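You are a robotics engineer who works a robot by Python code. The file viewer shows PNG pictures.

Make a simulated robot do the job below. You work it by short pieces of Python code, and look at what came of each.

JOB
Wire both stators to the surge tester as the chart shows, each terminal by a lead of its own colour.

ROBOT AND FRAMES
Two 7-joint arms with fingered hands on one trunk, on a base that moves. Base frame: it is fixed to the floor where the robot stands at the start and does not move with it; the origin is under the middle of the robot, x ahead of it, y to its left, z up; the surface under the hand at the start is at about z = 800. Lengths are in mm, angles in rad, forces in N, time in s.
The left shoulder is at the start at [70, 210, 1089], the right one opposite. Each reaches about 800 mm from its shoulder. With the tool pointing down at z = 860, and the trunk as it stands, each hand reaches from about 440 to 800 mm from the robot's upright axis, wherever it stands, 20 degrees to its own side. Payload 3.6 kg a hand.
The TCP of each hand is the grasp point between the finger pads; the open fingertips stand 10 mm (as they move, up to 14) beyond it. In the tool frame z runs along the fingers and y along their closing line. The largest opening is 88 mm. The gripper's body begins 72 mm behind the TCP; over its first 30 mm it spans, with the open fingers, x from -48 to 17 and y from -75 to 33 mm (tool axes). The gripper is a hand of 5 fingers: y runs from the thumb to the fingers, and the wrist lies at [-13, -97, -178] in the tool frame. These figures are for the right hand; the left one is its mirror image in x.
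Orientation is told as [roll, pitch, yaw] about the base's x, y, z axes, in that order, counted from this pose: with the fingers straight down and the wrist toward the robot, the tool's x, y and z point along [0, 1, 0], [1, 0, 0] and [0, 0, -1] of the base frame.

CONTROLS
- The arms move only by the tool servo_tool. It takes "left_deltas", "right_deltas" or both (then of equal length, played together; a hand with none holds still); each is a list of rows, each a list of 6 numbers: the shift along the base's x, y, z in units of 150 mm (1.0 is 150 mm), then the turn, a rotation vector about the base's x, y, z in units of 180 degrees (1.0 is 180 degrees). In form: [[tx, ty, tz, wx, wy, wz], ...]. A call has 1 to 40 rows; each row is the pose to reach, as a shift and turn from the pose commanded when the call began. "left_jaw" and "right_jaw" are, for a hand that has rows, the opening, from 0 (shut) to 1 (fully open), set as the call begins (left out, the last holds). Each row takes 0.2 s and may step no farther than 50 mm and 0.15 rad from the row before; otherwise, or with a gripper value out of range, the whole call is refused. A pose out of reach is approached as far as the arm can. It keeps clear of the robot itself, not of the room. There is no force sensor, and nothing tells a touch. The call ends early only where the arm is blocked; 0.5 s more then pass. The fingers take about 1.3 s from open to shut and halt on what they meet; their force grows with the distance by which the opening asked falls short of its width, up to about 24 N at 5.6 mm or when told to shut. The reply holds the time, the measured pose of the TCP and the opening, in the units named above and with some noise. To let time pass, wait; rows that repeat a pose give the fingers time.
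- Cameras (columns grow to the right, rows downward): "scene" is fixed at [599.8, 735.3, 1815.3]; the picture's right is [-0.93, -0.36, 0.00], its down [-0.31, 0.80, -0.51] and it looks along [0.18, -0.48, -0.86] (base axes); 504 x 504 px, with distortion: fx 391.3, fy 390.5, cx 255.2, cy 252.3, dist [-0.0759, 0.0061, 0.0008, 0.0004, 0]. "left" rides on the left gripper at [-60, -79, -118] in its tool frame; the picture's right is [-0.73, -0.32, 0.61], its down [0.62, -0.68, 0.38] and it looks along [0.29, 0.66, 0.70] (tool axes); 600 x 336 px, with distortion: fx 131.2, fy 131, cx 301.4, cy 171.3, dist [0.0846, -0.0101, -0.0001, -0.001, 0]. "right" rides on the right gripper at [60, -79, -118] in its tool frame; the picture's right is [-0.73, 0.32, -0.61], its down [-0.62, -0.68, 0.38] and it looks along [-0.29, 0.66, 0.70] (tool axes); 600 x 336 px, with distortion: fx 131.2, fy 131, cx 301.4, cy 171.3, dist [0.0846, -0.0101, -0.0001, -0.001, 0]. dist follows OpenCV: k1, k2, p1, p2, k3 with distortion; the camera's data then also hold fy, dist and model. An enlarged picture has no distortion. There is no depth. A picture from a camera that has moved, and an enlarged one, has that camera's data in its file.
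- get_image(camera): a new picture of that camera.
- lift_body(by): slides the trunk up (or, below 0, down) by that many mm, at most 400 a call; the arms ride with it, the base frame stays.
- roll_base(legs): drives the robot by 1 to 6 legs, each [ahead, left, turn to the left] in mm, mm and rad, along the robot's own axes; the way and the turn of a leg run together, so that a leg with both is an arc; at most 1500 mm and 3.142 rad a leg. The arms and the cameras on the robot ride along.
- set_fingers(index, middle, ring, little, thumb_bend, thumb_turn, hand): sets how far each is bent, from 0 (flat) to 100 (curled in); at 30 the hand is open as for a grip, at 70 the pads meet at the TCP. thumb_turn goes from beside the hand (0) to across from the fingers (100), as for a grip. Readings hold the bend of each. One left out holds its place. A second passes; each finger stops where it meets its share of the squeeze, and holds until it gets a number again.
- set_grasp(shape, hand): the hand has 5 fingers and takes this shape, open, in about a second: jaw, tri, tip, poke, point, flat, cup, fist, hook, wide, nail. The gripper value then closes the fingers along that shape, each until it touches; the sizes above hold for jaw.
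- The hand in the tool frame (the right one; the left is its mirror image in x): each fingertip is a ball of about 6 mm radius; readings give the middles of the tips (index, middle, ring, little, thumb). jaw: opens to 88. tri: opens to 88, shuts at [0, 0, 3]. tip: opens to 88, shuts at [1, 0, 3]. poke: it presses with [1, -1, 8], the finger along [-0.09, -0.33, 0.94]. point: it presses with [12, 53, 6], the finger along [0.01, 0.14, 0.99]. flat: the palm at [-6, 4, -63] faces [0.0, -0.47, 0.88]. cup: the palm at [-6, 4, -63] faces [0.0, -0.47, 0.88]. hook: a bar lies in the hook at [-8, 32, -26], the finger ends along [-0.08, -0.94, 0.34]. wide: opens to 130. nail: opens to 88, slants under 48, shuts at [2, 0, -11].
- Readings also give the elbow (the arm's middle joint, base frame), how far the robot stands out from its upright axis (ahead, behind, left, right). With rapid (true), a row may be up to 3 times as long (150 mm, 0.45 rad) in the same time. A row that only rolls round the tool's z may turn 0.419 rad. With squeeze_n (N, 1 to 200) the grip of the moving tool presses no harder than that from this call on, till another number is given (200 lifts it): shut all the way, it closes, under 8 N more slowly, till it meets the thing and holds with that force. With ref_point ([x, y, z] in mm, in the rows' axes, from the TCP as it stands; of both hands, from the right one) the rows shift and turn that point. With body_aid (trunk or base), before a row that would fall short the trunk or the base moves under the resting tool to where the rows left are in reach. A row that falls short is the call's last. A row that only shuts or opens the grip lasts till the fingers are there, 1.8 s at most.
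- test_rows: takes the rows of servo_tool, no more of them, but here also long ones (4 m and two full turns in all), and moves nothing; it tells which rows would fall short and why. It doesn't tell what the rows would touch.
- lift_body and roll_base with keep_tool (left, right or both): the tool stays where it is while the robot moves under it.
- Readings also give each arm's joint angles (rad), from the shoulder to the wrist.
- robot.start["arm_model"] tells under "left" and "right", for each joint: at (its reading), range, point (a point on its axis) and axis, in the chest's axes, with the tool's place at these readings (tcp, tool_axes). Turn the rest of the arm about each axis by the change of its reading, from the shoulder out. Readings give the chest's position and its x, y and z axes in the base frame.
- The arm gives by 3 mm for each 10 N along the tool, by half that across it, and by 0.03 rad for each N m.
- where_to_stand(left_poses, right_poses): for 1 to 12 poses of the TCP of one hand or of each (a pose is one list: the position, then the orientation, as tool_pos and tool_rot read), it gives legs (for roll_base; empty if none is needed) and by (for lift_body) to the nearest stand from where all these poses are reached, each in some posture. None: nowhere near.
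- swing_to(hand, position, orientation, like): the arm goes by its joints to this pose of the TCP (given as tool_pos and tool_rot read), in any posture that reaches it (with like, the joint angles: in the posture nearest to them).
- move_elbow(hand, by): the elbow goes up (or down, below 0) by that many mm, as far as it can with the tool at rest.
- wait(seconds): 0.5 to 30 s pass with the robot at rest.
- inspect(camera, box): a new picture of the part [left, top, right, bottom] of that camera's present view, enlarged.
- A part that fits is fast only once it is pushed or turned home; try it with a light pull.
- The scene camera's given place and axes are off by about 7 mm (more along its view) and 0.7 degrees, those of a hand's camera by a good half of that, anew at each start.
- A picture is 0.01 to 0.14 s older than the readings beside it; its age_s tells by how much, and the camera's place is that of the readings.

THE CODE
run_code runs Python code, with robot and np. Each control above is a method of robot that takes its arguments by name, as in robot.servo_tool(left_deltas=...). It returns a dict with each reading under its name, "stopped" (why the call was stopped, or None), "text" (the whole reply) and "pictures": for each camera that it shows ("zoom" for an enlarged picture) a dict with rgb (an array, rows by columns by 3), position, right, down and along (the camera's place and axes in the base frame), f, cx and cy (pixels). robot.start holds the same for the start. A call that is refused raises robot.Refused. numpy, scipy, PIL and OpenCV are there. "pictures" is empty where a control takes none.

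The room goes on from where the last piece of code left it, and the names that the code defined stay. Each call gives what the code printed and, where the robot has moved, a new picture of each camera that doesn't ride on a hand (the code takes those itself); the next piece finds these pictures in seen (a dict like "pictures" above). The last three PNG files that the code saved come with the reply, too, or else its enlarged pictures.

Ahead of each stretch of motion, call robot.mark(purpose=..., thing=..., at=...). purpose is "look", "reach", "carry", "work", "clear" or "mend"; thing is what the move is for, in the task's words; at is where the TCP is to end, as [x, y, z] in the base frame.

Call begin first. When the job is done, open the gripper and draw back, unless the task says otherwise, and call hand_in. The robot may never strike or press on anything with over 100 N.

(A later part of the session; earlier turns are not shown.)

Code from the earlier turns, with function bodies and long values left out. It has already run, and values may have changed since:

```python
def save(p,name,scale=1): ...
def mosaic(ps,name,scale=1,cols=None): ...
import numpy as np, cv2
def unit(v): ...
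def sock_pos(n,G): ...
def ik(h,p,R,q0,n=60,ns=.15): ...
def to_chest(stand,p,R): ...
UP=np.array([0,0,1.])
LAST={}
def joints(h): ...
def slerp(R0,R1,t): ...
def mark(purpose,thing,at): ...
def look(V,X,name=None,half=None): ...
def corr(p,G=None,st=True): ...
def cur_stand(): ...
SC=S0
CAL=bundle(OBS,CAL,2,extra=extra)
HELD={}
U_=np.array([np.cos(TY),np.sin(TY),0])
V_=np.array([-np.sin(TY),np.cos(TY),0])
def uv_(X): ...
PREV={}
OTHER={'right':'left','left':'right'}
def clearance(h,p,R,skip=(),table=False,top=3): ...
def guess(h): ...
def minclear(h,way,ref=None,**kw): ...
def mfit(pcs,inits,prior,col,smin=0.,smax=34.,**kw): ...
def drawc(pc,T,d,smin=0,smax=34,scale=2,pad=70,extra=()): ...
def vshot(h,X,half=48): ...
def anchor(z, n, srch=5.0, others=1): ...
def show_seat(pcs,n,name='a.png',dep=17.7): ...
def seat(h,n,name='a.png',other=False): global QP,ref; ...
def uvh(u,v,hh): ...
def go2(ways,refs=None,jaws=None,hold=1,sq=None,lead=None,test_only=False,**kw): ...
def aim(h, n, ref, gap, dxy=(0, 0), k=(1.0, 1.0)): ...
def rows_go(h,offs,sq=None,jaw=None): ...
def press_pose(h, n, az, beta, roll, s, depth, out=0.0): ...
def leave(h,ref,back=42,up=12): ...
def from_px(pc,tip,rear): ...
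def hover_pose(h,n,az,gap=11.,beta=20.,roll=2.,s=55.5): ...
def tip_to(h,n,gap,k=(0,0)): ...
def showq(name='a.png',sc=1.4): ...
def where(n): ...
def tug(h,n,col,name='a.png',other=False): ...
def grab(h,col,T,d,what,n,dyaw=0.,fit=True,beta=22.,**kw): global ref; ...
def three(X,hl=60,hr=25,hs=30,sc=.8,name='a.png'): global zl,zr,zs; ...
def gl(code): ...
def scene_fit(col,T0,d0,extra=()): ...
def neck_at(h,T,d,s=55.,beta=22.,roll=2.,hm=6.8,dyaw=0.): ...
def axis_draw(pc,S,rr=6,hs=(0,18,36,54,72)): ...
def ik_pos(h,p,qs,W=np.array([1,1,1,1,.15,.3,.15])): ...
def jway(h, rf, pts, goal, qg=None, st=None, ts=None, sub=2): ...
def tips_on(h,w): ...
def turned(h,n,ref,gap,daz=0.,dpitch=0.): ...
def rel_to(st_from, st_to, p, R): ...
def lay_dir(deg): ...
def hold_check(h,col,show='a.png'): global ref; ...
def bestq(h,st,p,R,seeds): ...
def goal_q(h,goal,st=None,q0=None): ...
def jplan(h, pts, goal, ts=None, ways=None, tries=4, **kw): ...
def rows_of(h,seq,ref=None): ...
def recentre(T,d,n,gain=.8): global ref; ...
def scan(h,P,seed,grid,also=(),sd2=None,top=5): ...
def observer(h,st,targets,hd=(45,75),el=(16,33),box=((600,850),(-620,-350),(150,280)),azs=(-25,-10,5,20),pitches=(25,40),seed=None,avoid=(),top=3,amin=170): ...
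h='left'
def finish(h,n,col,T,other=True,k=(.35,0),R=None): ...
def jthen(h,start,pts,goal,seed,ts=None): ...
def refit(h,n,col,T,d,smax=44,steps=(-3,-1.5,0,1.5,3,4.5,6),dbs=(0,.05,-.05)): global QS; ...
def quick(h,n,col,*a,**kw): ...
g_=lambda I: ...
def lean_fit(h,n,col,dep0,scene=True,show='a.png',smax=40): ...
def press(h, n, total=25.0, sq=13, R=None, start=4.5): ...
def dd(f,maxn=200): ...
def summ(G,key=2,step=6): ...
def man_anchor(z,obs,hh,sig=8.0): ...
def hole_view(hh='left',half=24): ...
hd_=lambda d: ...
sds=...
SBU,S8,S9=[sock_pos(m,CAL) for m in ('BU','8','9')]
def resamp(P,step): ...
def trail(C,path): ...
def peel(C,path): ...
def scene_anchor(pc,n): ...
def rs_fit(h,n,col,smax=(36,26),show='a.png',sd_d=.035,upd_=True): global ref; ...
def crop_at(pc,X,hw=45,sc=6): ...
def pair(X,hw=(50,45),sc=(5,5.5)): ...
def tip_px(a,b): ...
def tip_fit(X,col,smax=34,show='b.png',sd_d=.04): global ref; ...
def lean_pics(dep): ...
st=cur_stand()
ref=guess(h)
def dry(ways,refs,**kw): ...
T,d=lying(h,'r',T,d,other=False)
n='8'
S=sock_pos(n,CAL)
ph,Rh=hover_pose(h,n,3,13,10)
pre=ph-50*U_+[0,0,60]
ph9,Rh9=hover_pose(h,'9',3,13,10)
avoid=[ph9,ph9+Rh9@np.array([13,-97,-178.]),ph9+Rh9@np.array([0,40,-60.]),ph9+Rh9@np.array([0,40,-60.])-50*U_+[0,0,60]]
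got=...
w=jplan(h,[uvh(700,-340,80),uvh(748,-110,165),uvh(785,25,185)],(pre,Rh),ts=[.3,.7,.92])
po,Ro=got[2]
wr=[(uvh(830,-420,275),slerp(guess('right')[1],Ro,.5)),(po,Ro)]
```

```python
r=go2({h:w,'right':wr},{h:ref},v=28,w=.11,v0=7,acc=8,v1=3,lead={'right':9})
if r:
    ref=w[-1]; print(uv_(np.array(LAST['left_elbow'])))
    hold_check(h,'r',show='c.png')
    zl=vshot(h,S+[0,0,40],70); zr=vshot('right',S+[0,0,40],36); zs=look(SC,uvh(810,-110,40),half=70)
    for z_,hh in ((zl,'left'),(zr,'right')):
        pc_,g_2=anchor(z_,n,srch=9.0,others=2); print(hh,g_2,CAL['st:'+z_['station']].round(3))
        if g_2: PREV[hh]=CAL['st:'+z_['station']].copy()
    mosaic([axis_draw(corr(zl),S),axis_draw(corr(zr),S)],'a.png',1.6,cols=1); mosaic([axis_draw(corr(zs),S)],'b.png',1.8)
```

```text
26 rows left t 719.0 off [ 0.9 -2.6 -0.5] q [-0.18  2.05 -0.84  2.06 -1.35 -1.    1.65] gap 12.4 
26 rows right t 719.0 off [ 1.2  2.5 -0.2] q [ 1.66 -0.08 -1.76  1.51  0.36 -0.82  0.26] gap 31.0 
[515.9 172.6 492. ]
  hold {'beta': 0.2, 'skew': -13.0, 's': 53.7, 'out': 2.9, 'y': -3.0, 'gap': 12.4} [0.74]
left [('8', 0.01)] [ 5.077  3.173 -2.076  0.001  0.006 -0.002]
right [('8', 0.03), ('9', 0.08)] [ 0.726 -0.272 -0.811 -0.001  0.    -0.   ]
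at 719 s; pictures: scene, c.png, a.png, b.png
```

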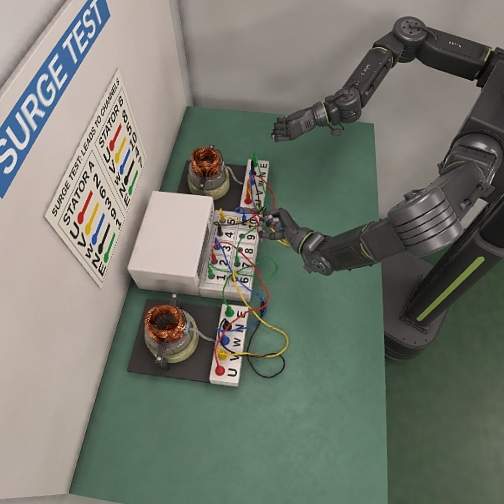

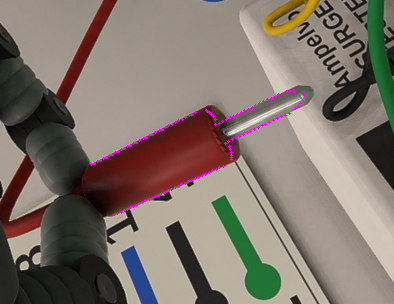

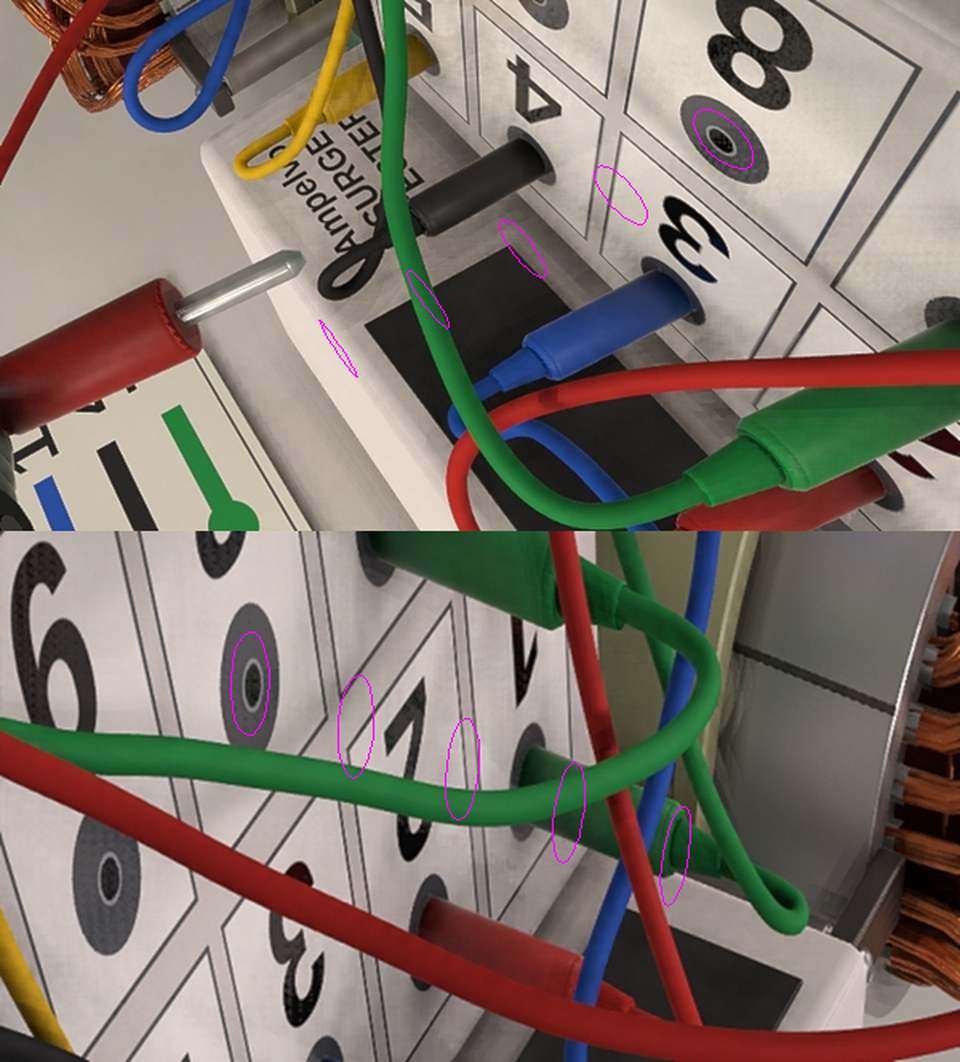

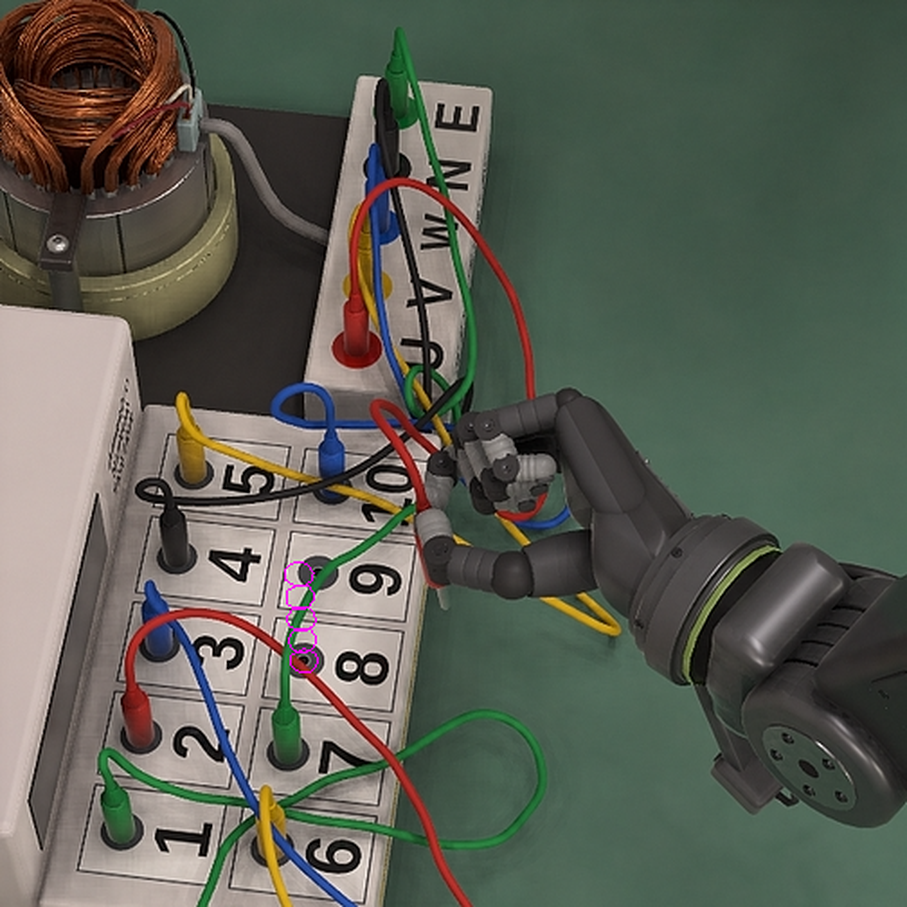

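```python
hold_check(h,'r',None)
kk=(.3,.25)
a1=aim(h,n,ref,22,dxy=(-26*U_)[:2],k=kk); a2=aim(h,n,ref,12,k=kk)
print([uv_(a[0]).round() for a in (a1,a2)],minclear(h,[a1,a2],ref,skip=(n,)))
r=go2({h:[a1,a2]},{h:ref},v=14,w=.1,v0=6,acc=6,v1=3,blend=10)
if r:
    ref=a2
    hold_check(h,'r',None)
    T,d,q=quick(h,n,'r',wide=2,smax=44); showq('b.png')
    three(S+[0,0,30],60,28,30)
```

```text
hold {'beta': -0.0, 'skew': -13.1, 's': 53.4, 'out': 2.9, 'y': -3.0, 'gap': 12.4} [0.73]
[array([853.,  14., 137.]), array([879.,  14., 127.])] ((23.8, 'tmcp', '7', 7), 8)
9 rows left t 720.9 off [-0.7 -1.  -1.5] q [-0.22  1.6  -0.58  1.73 -1.61 -0.75  1.65] gap 12.7 
  hold {'beta': 0.1, 'skew': -7.5, 's': 54.2, 'out': 3.4, 'y': -3.1, 'gap': 12.7} [0.64]
  t 720.9 beta 0.6 skew -7.4 s 55.0 out 0.1 y -5.0 gap 12.7 | tip-socket u,v,z [-2.94 -2.11  6.91] top leans [ 6.8 -2.3] q [0.62 0.51] sd [0.26 0.09 0.1 ] [[], [('8', 0.01), ('9', 0.07)]] 1.4+1.4s
at 721 s; pictures: scene, b.png, a.png
```

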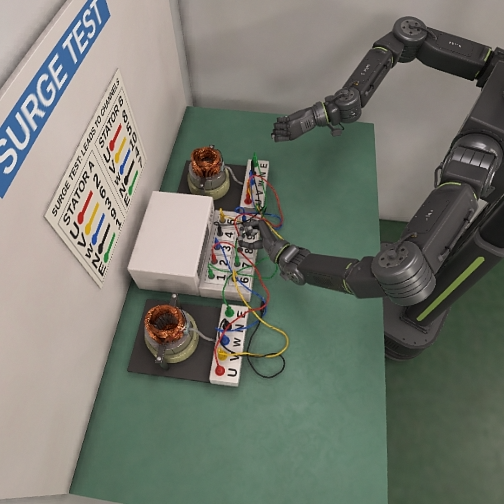

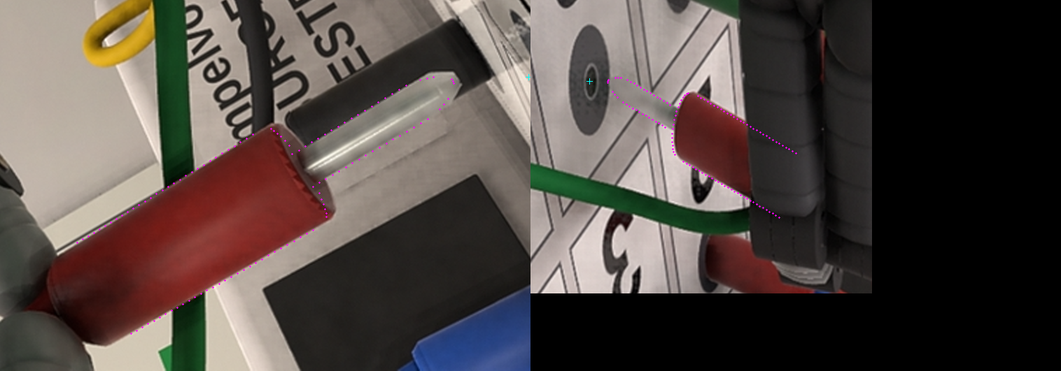

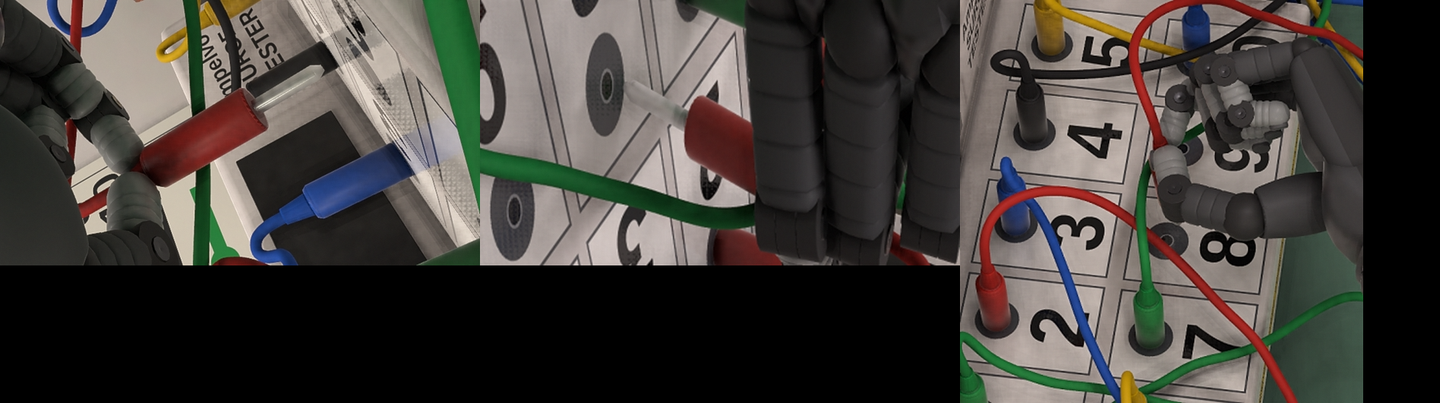

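```python
hold_check(h,'r',None)
T,d,q=rs_fit(h,n,'r',smax=(30,14),show='b.png',upd_=False)
pair(S+[0,0,4],hw=(50,50),sc=(5,5))
```

```text
hold {'beta': -0.9, 'skew': -8.1, 's': 55.4, 'out': 3.5, 'y': -3.0, 'gap': 12.7} [0.66]
  t 720.9 tip-socket [-4.73 -4.23  8.56] top leans [ 6.9 -1.8] q [0.63 0.19] sd [0.15 0.21 0.17] pinch moved [-5.1  0.9  1. ] [('8', 0.02), ('9', 0.07)] [ 0.22 -0.04  0.07]
at 721 s; pictures: b.png, a.png
```

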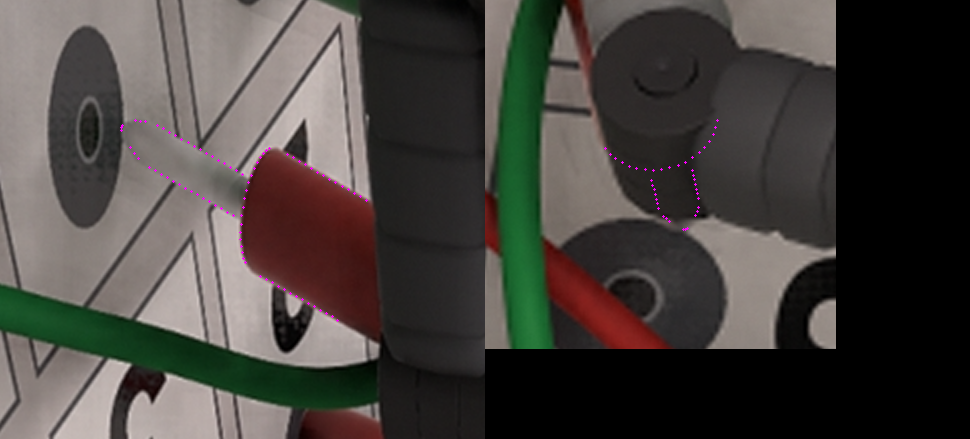

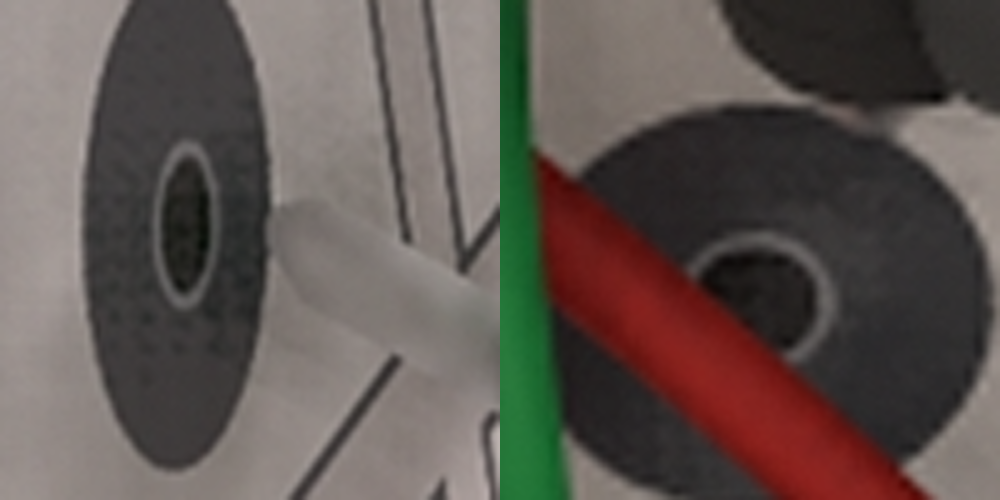

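```python
X=tip_px((270,216),(875,138)); T,d=tip_fit(X,'r',show=None); T,d=tip_fit(X,'r',show=None)
tip_to(h,n,2.8,k=(0,0))
T,d,q=rs_fit(h,n,'r',smax=(30,10),show=None,upd_=False)
pair(S+[0,0,3],hw=(50,50),sc=(5,5))
z,pc=hole_view(half=30); mosaic([axis_draw(pc,S,rr=2,hs=(0,))],'b.png',1.6)
```

```text
tip-socket [-4.44 -3.56  7.7 ] miss [0.1, 0.1]
  tip-socket [-4.29 -3.56  7.91] top leans [ 7.7 -0.9] q [0.61] pinch moved [-4.4  2.8  0.3] {'beta': -0.7, 'skew': -6.1, 's': 55.3, 'out': 3.5, 'y': -3.0, 'gap': 12.7}
  tip-socket [-4.27 -3.59  7.86] top leans [ 7.8 -0.6] q [0.61] pinch moved [ 0.   0.3 -0.1] {'beta': -0.8, 'skew': -5.8, 's': 55.3, 'out': 3.5, 'y': -3.0, 'gap': 12.7}
3 rows left t 721.7 off [-0.5 -1.   1.1] q [-0.21  1.57 -0.57  1.69 -1.65 -0.73  1.68] gap 12.7 
  t 721.7 tip-socket [ 0.84 -0.93  4.6 ] top leans [ 7.3 -1.2] q [0.6  0.17] sd [0.15 0.23 0.19] pinch moved [ 1.3 -0.4  0.8] [('8', 0.01), ('9', 0.04)] None
None [[352. 125.]]
at 722 s; pictures: scene, a.png, b.png
```

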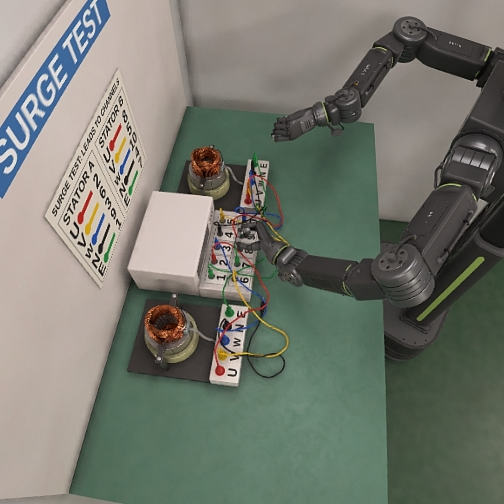

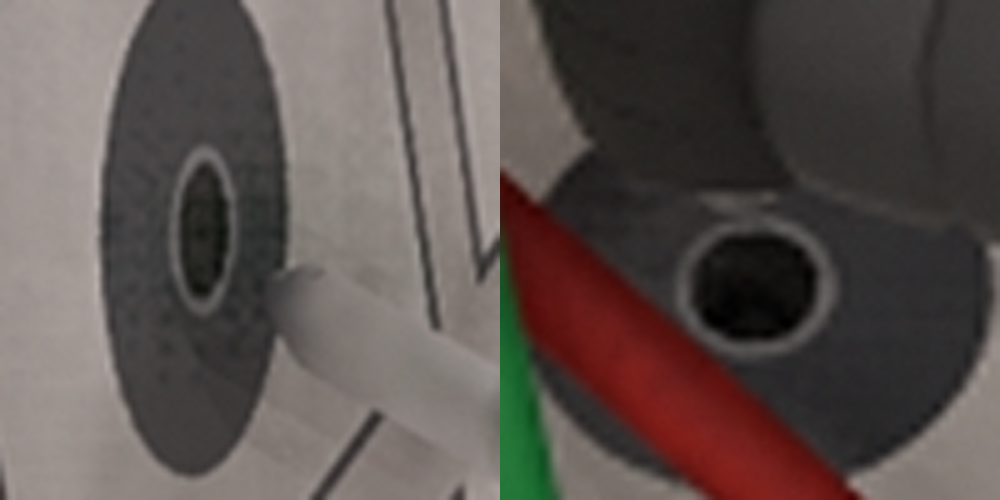

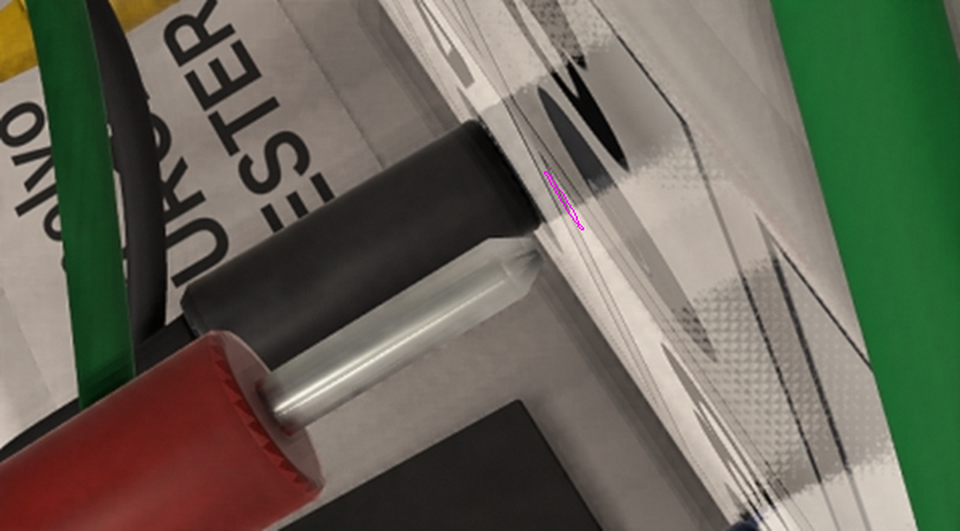

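```python
X=tip_px((268,283),(745,214)); e=(S-X)*[.9,.9,0]; g0=X[2]-S[2]
mark('work','red plug into '+where(n),guess(h)[0]-[0,0,22])
m=rows_go(h,[e+[0,0,-(g0-1.8)],e+[0,0,-(g0+.6)],e+[0,0,-(g0+3.0)]])
T,d,q=rs_fit(h,n,'r',smax=(32,10),show='b.png',upd_=False)
pair(S+[0,0,3],hw=(50,50),sc=(5,5))
z,pc=hole_view(half=30); mosaic([axis_draw(pc,S,rr=2,hs=(0,))],'c.png',1.6)
```

```text
tip-socket [ 0.45 -0.88  4.23] miss [0.01, 0.01]
  t 722.9 asked [-0.6  0.7 -7.2] moved [ 1.9  1.7 -6.1] thumb [-0.8, -9.2, -11.6] gap 12.7 
  t 722.9 tip-socket [ 0.95  1.53 -3.5 ] top leans [ 8.3 -1.8] q [0.69 0.13] sd [0.17 0.28 0.27] pinch moved [-0.1  0.1 -1.3] [('8', 0.01), ('9', 0.02)] None
None [[360.4 134.4]]
at 723 s; pictures: scene, b.png, a.png, c.png
```

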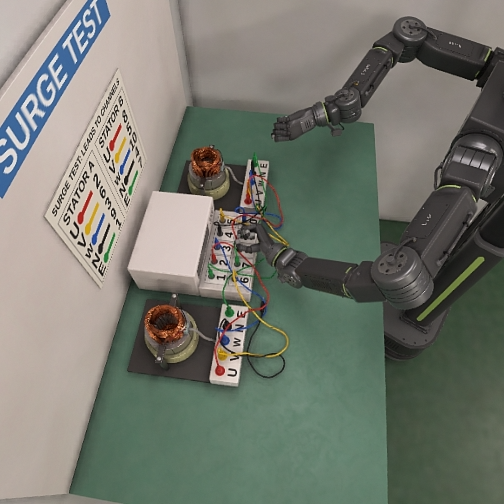

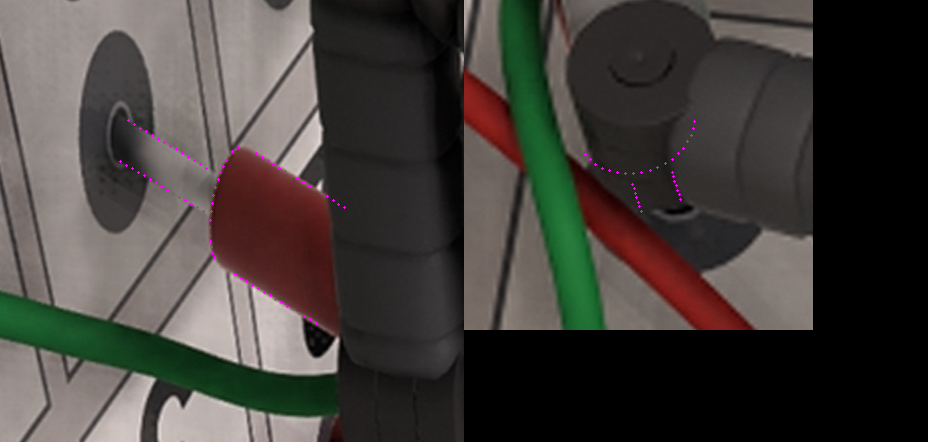

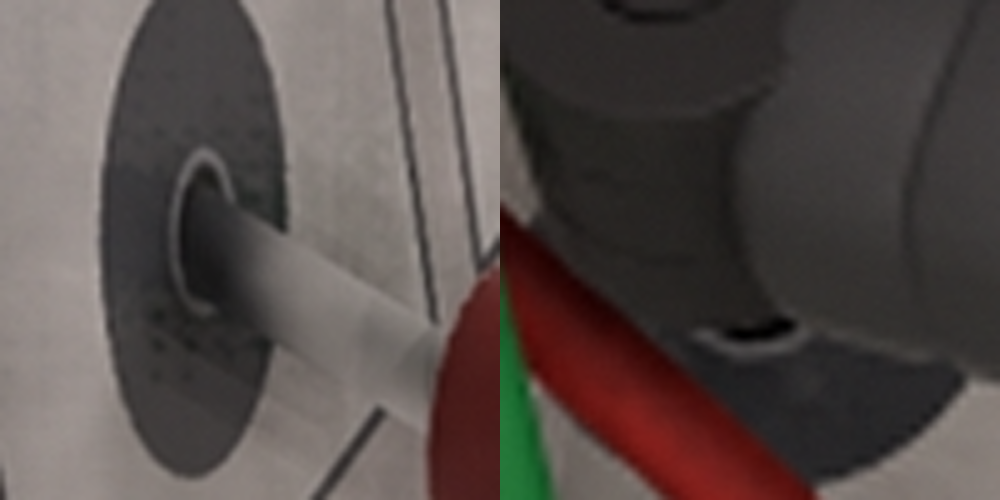

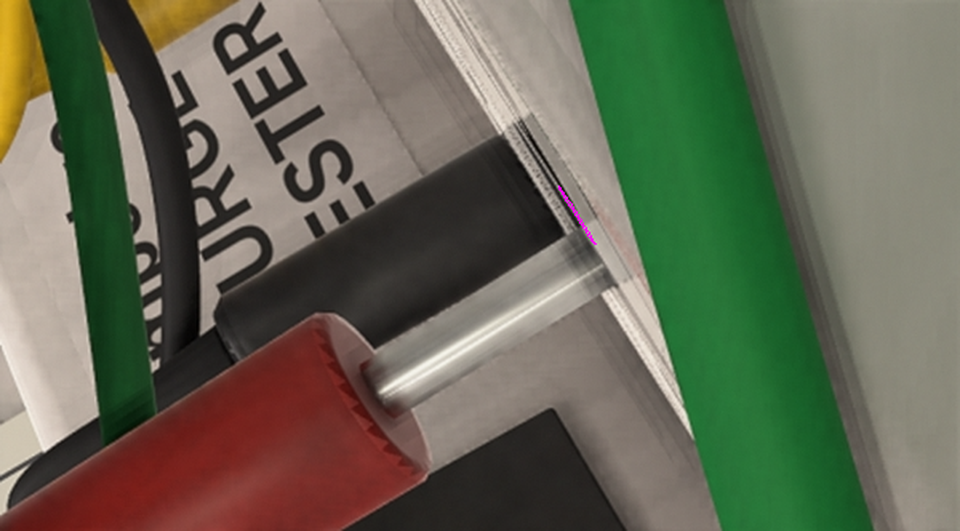

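```python
def lean2(col,dep,show='a.png',top=40):
    out=[];ims=[]
    for hh in (h,OTHER[h]):
        z=vshot(hh,S+[0,0,20],52 if hh==h else 30)
        pc=corr(z) if hh==h else anchor(z,n)[0]
        ry=unit((S-pc['position'])*[1,1,0]); pe=np.cross(ry,UP)
        p,R=guess(h); T0,d0=p+R@HELD[h][0],R@HELD[h][1]
        if hh==h: pri=lambda T,d: np.r_[(T-T0)/3.,((T-T0)@ry)/1.0,((d-d0)@ry)/.01]; inits=[(T0+k*d0,unit(d0+b*pe)) for k in (0,-2,2) for b in (0,.06,-.06)]
        else: pri=lambda T,d: np.r_[((T+(S[2]-1-T[2])/d[2]*d)-S)[:2]/.2,(T[2]-(S[2]-dep))/4,((d-d0)@ry)/.004]; inits=[(S-[0,0,dep+k],d0) for k in (-2,0,2)]
        T,d,q,sd=mfit([pc],inits,pri,col,dep+1,top+6 if hh==h else top-8)
        out.append((pe,-d@pe,q[0],S[2]-T[2])); ims.append(drawc(pc,T,d,dep,top,scale=1 if hh==h else 2,pad=60))
    A=np.array([[o[0]@U_,o[0]@V_] for o in out]); L=np.linalg.solve(A,[o[1] for o in out])
    print('  lean u,v deg',np.degrees(L).round(1),'q',[round(o[2],2) for o in out],'depth (right)',round(out[1][3],1)); mosaic(ims,show,1.2); return L
hold_check(h,'r',None)
L=lean2('r',3.0)
```

```text
hold {'beta': 1.1, 'skew': -6.0, 's': 53.9, 'out': 3.2, 'y': -3.2, 'gap': 12.7} [0.63]
  lean u,v deg [ 8.2 -2.1] q [0.67, 0.71] depth (right) 2.4
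at 723 s; pictures: a.png
```

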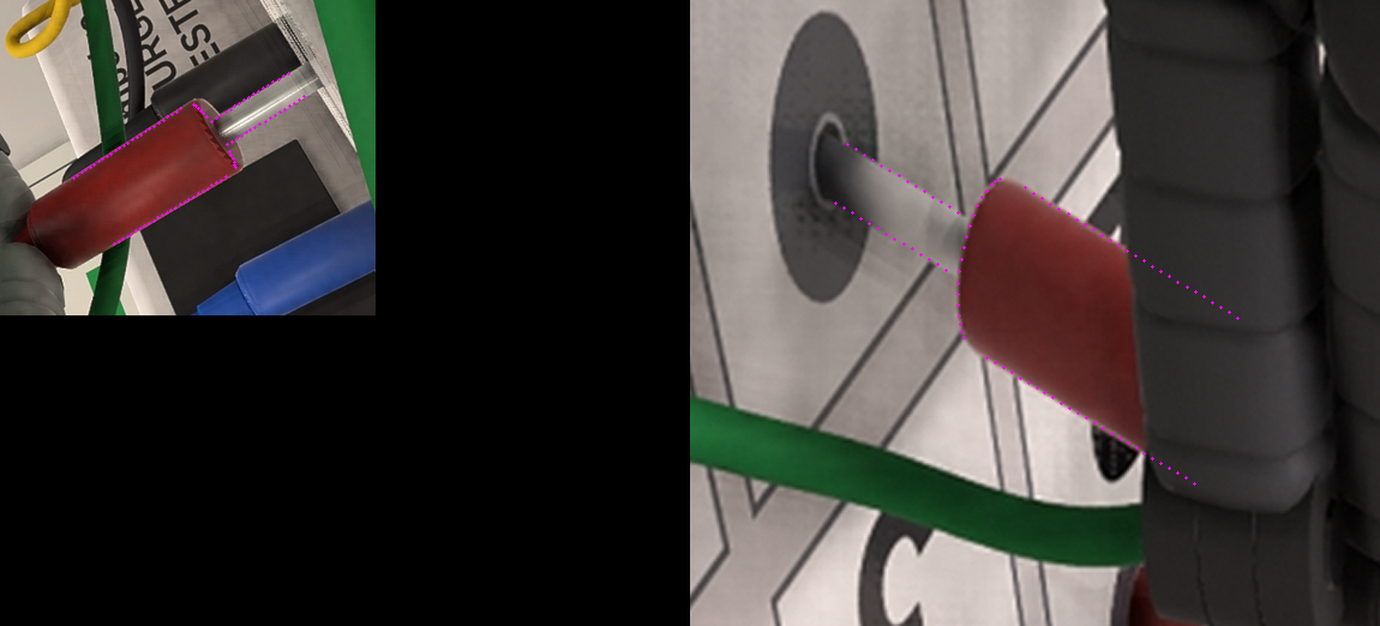

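```python
e=-6.8*U_+1.9*V_
m=rows_go(h,[e*.5+[0,0,-1.0],e+[0,0,-2.4]])
hold_check(h,'r',None); L=lean2('r',4.5,show='b.png')
if np.degrees(np.linalg.norm(L))<4:
    e=-50*(L[0]*U_+L[1]*V_)*.8+.4*U_
    m=rows_go(h,[e+[0,0,-2.2],e+[0,0,-5.5],e+[0,0,-9.0]],sq=13)
    sh=9.0+m[2]; print('short',round(sh,1))
    if sh<4.2:
        k=12.0
        m=rows_go(h,[[0,0,-.3*k],[0,0,-.65*k],[0,0,-k],[0,0,-k]]); CM['short']=sh+k+m[2]+1.0; print('short',CM['short'])
        D=seat(h,n,other=True); mosaic(show_seat(QP,n,None),'a.png',.9)
```

```text
t 723.8 asked [-7.1  0.2 -2.4] moved [-8.5 -2.  -2.3] thumb [-0.8, -9.2, -11.6] gap 12.7 
  hold {'beta': 11.7, 'skew': -2.7, 's': 55.1, 'out': 3.3, 'y': -3.2, 'gap': 12.7} [0.68]
  lean u,v deg [ 0.1 -0.7] q [0.77, 0.78] depth (right) 4.7
  t 725.0 asked [ 0.2  0.6 -9. ] moved [ 1.2  1.8 -8.4] thumb [-0.7, -10.2, -11.2] gap 14.5 
short 0.6
  t 726.0 asked [  0.   0. -12.] moved [-1.7  0.1 -5.7] thumb [-0.7, -10.2, -11.2] gap 14.5 
short 7.899999999999977
  depth [[(7.35, 1.02), (15.1, 0.52), (14.65, 0.28)], [(17.5, 2.0), (4.95, 0.73), (15.95, 0.37)]] [[], [('8', 0.03), ('9', 0.08)]] pinch-socket u,v,z [-1.3  0.7 36.1] gap 14.5
at 726 s; pictures: scene, b.png, a.png
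```

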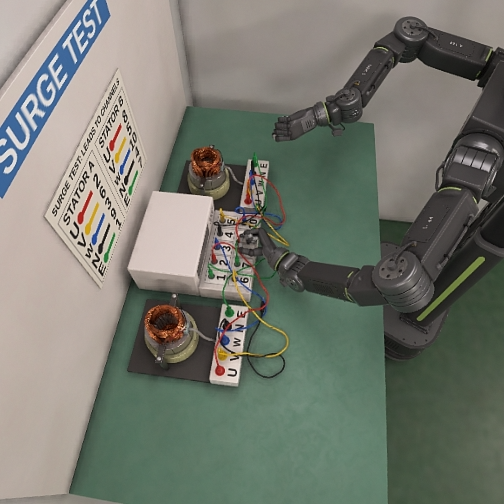

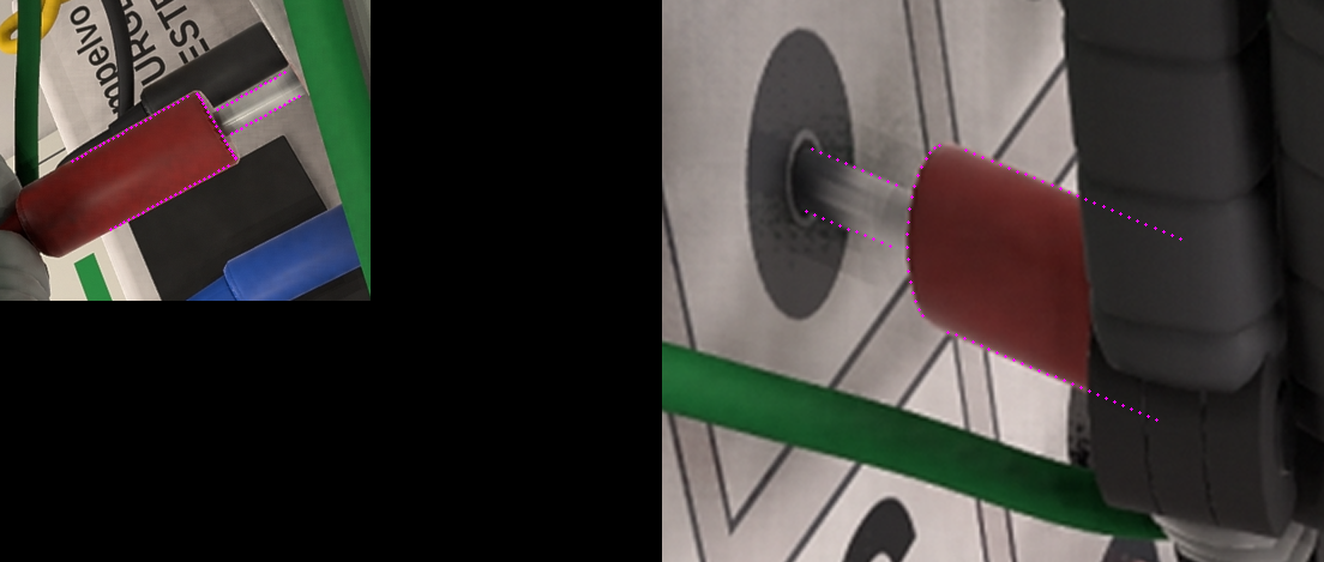

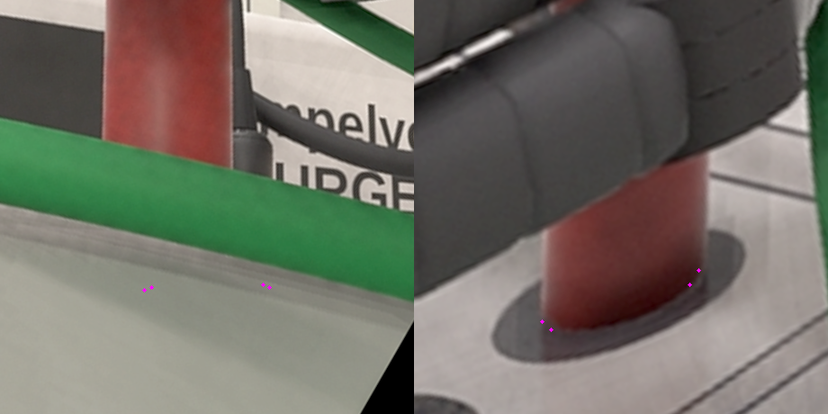

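```python
CM['short']=7.0
tug(h,n,'r',other=True)
zs=look(SC,uvh(790,250,20),half=48); save(zs,'b.png',1.9); psk=corr(zs)
zs2=look(SC,uvh(790,190,10),half=20); save(zs2,'c.png',1.9); psk2=corr(zs2)
```

```text
t 727.1 asked [ 0.  0. 10.] moved [1.  1.  0.1] thumb [-0.4, -10.5, -10.6] gap 14.7 
  depth [[(8.8, 0.79), (16.45, 0.42), (15.85, 0.21)], [(17.4, 1.98), (14.6, 0.42), (15.6, 0.37)]] [[], [('8', 0.02), ('9', 0.06)]] pinch-socket u,v,z [-1.9  0.3 37.5] gap 14.7
at 727 s; pictures: scene, a.png, b.png, c.png
```

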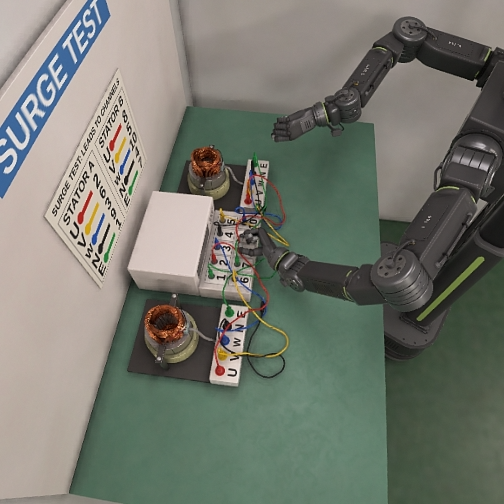

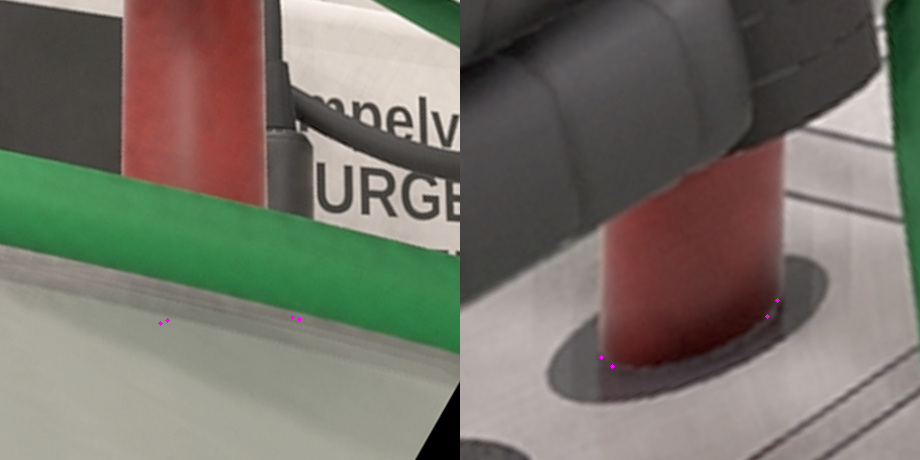

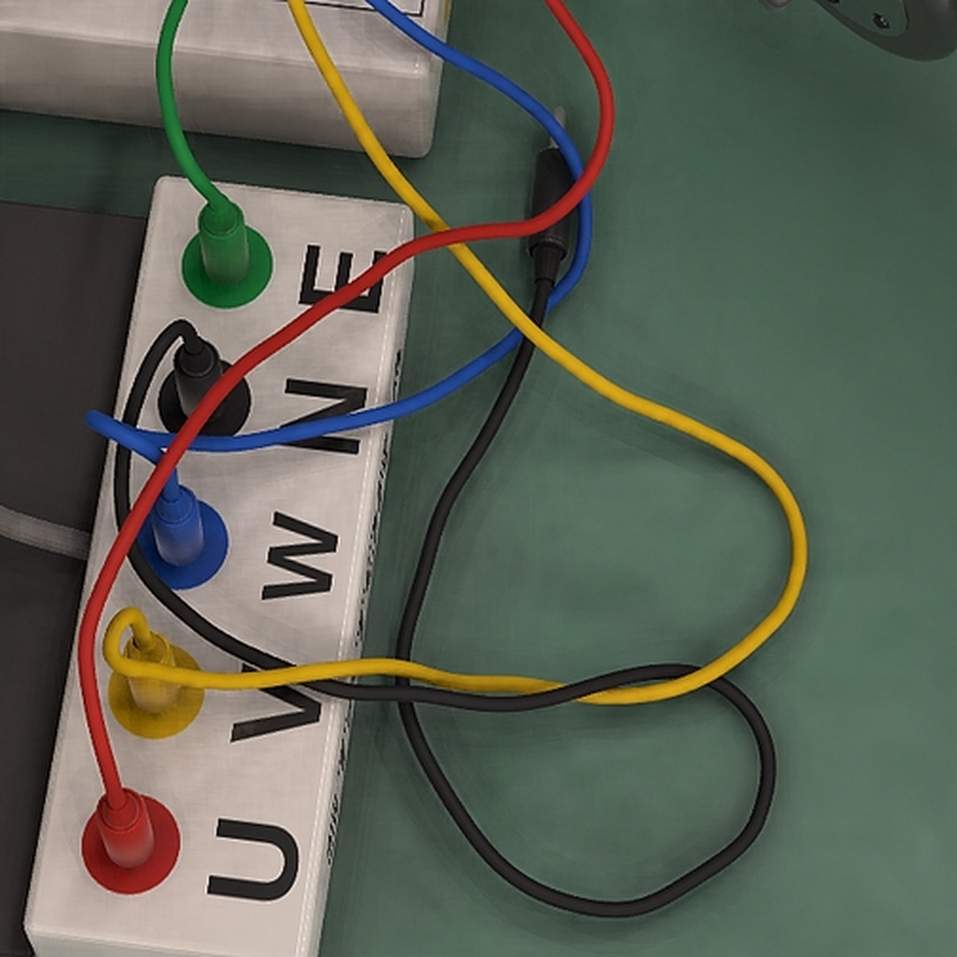

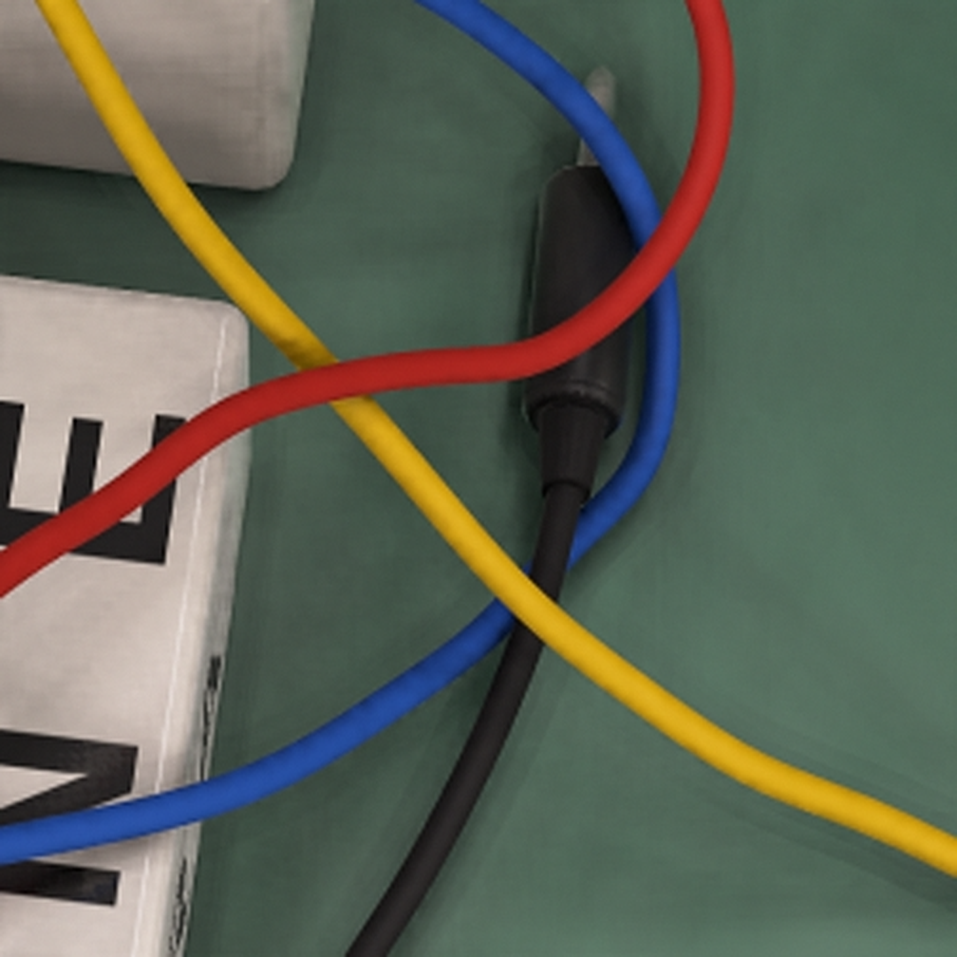

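```python
Tk,dk=from_px(psk2,np.array((601,68))/1.9,np.array((566,492))/1.9); print(uv_(Tk),hd_(dk),uv_(Tk-54*dk))
dd(clearance)
st=cur_stand()
for be in (15,22,30):
  for ro in (2,10):
    for dy in (0,-15,15):
        pp,Rp=neck_at(h,Tk,dk,s=54,beta=be,roll=ro,dyaw=dy)
        m_,q_=bestq(h,st,pp,Rp,sds)
        print(be,ro,dy,clearance(h,pp,Rp,top=2),round(m_,2),q_.round(1))
```

```text
[782.1 136.1   6. ] -87.9 [780.1 190.1   6. ]

 build_list:0 =>out CAL 'zt' [] 0 [] =>zt 
 (817, 957, -106, 155, 61) (957, 1140, -106, 155, 127) (816, 887, 188, 390, 46) (817, 887, -338, -138, 46) (887, 1105, 187, 388, 12) (887, 1105, -338, -138, 12) (1160, 1300, -900, 1000, 900) ('panel', 'tback', 'blkA', 'blkB', 'plateA', 'plateB', 'wall') build_const_key_map:7 =>BX 
 table to_bool pop_jump_if_false (440, 1200, -640, 800, 0) BX 'table' => 
 build_list:0 =>CY 
 (('A', 287), ('B', -239)) get_iter for_iter unpack_sequence =>nm, v0 CY, nm 'ring' + 1004 v0 70 50 build_tuple:5 nm 'core' + 1004 v0 56 102 build_tuple:5 nm 'wind' + 1004 v0 48 168 build_tuple:5 nm 'p1' + 1004 v0 82 - 10 110 build_tuple:5 nm 'p2' + 1004 v0 82 + 10 110 build_tuple:5 nm 'conn' + 950 v0 14 140 build_tuple:5 nm 'cord' + 925 v0 12 110 build_tuple:5 nm 'cord2' + 900 v0 10 50 build_tuple:5 build_list:8 += =>CY jump_backward end_for 
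 HS .items (0) get_iter for_iter unpack_sequence =>n unpack_sequence =>c, r 
 p, R np .array c (1) SGN h [] 1 1 build_list:3 * @ + =>X np .array X U_ @ X V_ @ X 2 [] zt - build_list:3 (1) =>q 
 BX .items (0) get_iter for_iter unpack_sequence =>b unpack_sequence =>u0 =>u1 =>v0 =>v1 =>z1 
 np .maximum np .array u0 v0 -50 build_list:3 (1) q - q u1 v1 z1 build_list:3 - (2) =>e out .append e .max (0) 0 bool(>) pop_jump_if_false np .linalg .norm np .maximum e 0 (2) (1) jump_forward e .max (0) r - n b build_tuple:3 (1) jump_backward 
 end_for 
 CY get_iter for_iter unpack_sequence =>b =>u0 =>v0 =>rr =>z1 
 np .array np .hypot q 0 [] u0 - q 1 [] v0 - (2) rr - q 2 [] z1 - build_list:2 (1) =>e out .append e .max (0) 0 bool(>) pop_jump_if_false np .linalg .norm np .maximum e 0 (2) (1) jump_forward e .max (0) r - n b build_tuple:3 (1) jump_backward 
 end_for 
 FILLED get_iter for_iter =>m 
 m skip contains_op pop_jump_if_false jump_backward 
 sock_pos + NULL m CAL (2) =>S 
 ((0, 32, 6), (32, 44, 4)) get_iter for_iter unpack_sequence =>z0 =>z1 =>rr out .append np .linalg .norm X S 0 0 np .clip X 2 [] S 2 [] - z0 z1 (3) build_list:3 + - (1) r - rr - n m build_tuple:3 (1) jump_backward end_for jump_backward 
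 end_for jump_backward 
 end_for 
 out .sort (0) out None top binary_slice get_iter a b c swap build_list:0 swap get_iter for_iter unpack_sequence =>a =>b =>c round + NULL float + NULL a (1) 1 (2) b c build_tuple:3 list_append jump_backward end_for swap =>c =>b =>a return_value 
 swap 
 swap =>c =>b =>a reraise
15 2 0 [(-1.6, 'ipip', 'blkA'), (-1.3, 'mpip', 'blkA')] 0.87 [ 0.6  1.7 -1.6  1.4  0.7  0.2  1.5]
15 2 -15 [(-5.6, 'rpip', 'blkA'), (-4.9, 'lpip', 'blkA')] 0.92 [ 0.4  1.6 -1.4  1.3  0.3  0.4  1.7]
15 2 15 [(1.2, 'ipip', 'blkA'), (3.0, 'iph', 'blkA')] 0.62 [ 0.9  1.7 -1.8  1.6 -0.1 -0.1  2.4]
15 10 0 [(0.8, 'ipip', 'blkA'), (0.9, 'mpip', 'blkA')] 0.87 [ 0.6  1.7 -1.6  1.5  1.4  0.3  0.7]
15 10 -15 [(-3.5, 'rpip', 'blkA'), (-2.2, 'mpip', 'blkA')] 0.7 [ 0.8  1.6 -1.9  1.3  0.7  0.5  1.2]
15 10 15 [(3.5, 'ipip', 'blkA'), (5.9, 'mpip', 'blkA')] 0.6 [-0.4  0.6  0.8  1.6  0.8 -0.8  0.1]
22 2 0 [(-1.6, 'ipip', 'blkA'), (-1.3, 'mpip', 'blkA')] 0.9 [ 0.5  1.7 -1.5  1.3  0.7  0.4  1.6]
22 2 -15 [(-7.1, 'rmcp', 'blkA'), (-6.3, 'lmcp', 'blkA')] 0.79 [ 0.3  1.6 -1.3  1.1  0.3  0.6  1.7]
22 2 15 [(1.7, 'ipip', 'blkA'), (4.1, 'iph', 'blkA')] 0.74 [ 0.9  1.7 -1.8  1.5  1.6  0.1  0.7]
22 10 0 [(0.7, 'mpip', 'blkA'), (0.8, 'ipip', 'blkA')] 0.14 [ 1.5  1.7 -2.4  1.4  0.8  0.3  1.3]
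22 10 -15 [(-4.4, 'rpip', 'blkA'), (-3.4, 'lpip', 'blkA')] 0.74 [ 0.7  1.6 -1.8  1.2  0.6  0.7  1.4]
22 10 15 [(3.9, 'ipip', 'blkA'), (6.0, 'mpip', 'blkA')] 0.66 [-0.5  0.6  0.8  1.5  1.1 -0.8  0.1]
30 2 0 [(-1.5, 'ipip', 'blkA'), (-1.4, 'mpip', 'blkA')] 0.87 [ 0.5  1.6 -1.6  1.2  0.7  0.5  1.7]
30 2 -15 [(-8.4, 'rmcp', 'blkA'), (-7.7, 'lmcp', 'blkA')] 0.6 [-0.1  1.5 -0.8  1.   0.2  0.8  1.8]
30 2 15 [(2.2, 'ipip', 'blkA'), (4.5, 'mpip', 'blkA')] 0.83 [ 0.7  1.7 -1.7  1.4  1.2  0.3  1.3]
30 10 0 [(0.3, 'mpip', 'blkA'), (0.6, 'ipip', 'blkA')] 0.74 [-0.4  1.6 -0.8  1.2  1.1  0.7  1.3]
30 10 -15 [(-5.4, 'rpip', 'blkA'), (-4.8, 'lpip', 'blkA')] 0.56 [-0.1  1.5 -1.   1.   0.5  0.9  1.6]
30 10 15 [(4.2, 'ipip', 'blkA'), (6.1, 'mpip', 'blkA')] 0.86 [ 0.6  1.7 -1.7  1.5  1.6  0.5  0.9]
at 727 s; pictures: none, as the robot has not moved
```

```python
pp,Rp=neck_at(h,Tk,dk,s=54,beta=24,roll=8,dyaw=12)
ref=guess(h); q0=joints(h); print(q0.round(2))
hov=(pp+[0,0,105]-8*U_,Rp)
C_=[]
rg=np.random.default_rng(1)
for i in range(24):
    s_=np.r_[rg.uniform(-.6,1.4),rg.uniform(.8,1.9),rg.uniform(-2,.6),1.5,rg.uniform(-2,2),rg.uniform(-.9,.9),rg.uniform(-1,2.8)]
    q_,e_,m_,P_=ik(h,*to_chest(st,*hov),s_,50,.03)
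    if e_<1 and m_>.25: C_.append((np.abs(q_-q0).max(),m_,q_,P_[3][2]+st[3]))
C_.sort(key=lambda x:x[0])
for c in C_[:8]: print(round(c[0],2),round(c[1],2),c[2].round(2),round(c[3]))
lv=leave(h,ref,42,25)
for c in C_[:3]:
    then=jthen(h,lv[-1],[uvh(775,50,175),uvh(765,140,160)],hov,c[2],ts=[.25,.8])
    print(minclear(h,lv+then,ref,skip=(n,)),[uv_(p_+R_@np.array([-60,-79,-118.])).round().tolist() for p_,R_ in then])
    print(dry({h:lv+then},{h:ref},v=42,w=.13,v0=6,v1=4)[:260])
```

```text
[-0.22  1.51 -0.58  1.66 -1.7  -0.74  1.69]
1.45 0.52 [ 1.05  1.99 -1.75  1.73 -0.26  0.04  2.48] 1219
1.5 0.57 [ 1.05  1.99 -1.75  1.73 -0.2   0.04  2.43] 1219
1.88 0.57 [ 1.01  1.99 -1.73  1.73  0.18  0.04  2.06] 1223
2.51 0.58 [ 0.92  1.99 -1.68  1.73  0.81  0.06  1.46] 1230
2.54 0.58 [ 0.92  1.99 -1.68  1.73  0.84  0.06  1.43] 1230
2.7 0.58 [ 0.88  1.98 -1.66  1.73  1.    0.08  1.28] 1234
2.94 0.44 [-0.71  0.76  0.99  1.73  1.24 -0.89  0.24] 1007
2.96 0.58 [ 0.76  1.98 -1.59  1.73  1.25  0.12  1.07] 1243
  goal [ 1.01  1.99 -1.73  1.73  0.19  0.04  2.05] 0.0 0.57
((14.7, 'tip_', '7', 0), 47) [[670.0, 114.0, 148.0], [630.0, 101.0, 189.0], [624.0, 86.0, 215.0], [644.0, 105.0, 249.0], [664.0, 130.0, 237.0], [683.0, 159.0, 221.0]]
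25 rows every row is in reach {'left': {'err': 0.0, 'margin': 0.32, 'end': 0.56, 'elbow_min': 1144, 'q': [1.05, 1.99, -1.75, 1.73, -0.21, 0.04, 2.44]}}

  goal [ 1.01  1.99 -1.73  1.73  0.21  0.04  2.03] 0.0 0.57
((14.8, 'tip_', '7', 0), 47) [[670.0, 114.0, 148.0], [630.0, 101.0, 189.0], [624.0, 86.0, 215.0], [644.0, 105.0, 249.0], [664.0, 130.0, 237.0], [683.0, 159.0, 221.0]]
25 rows every row is in reach {'left': {'err': 0.0, 'margin': 0.32, 'end': 0.57, 'elbow_min': 1144, 'q': [1.05, 1.99, -1.75, 1.73, -0.21, 0.04, 2.43]}}

  goal [ 0.98  1.99 -1.72  1.73  0.4   0.05  1.85] 0.0 0.58
((14.8, 'tip_', '7', 0), 47) [[669.0, 113.0, 148.0], [630.0, 99.0, 190.0], [624.0, 84.0, 217.0], [645.0, 105.0, 251.0], [665.0, 130.0, 238.0], [683.0, 159.0, 221.0]]
25 rows every row is in reach {'left': {'err': 0.0, 'margin': 0.31, 'end': 0.57, 'elbow_min': 1144, 'q': [1.04, 1.99, -1.75, 1.73, -0.17, 0.04, 2.39]}}
at 727 s; pictures: scene
```

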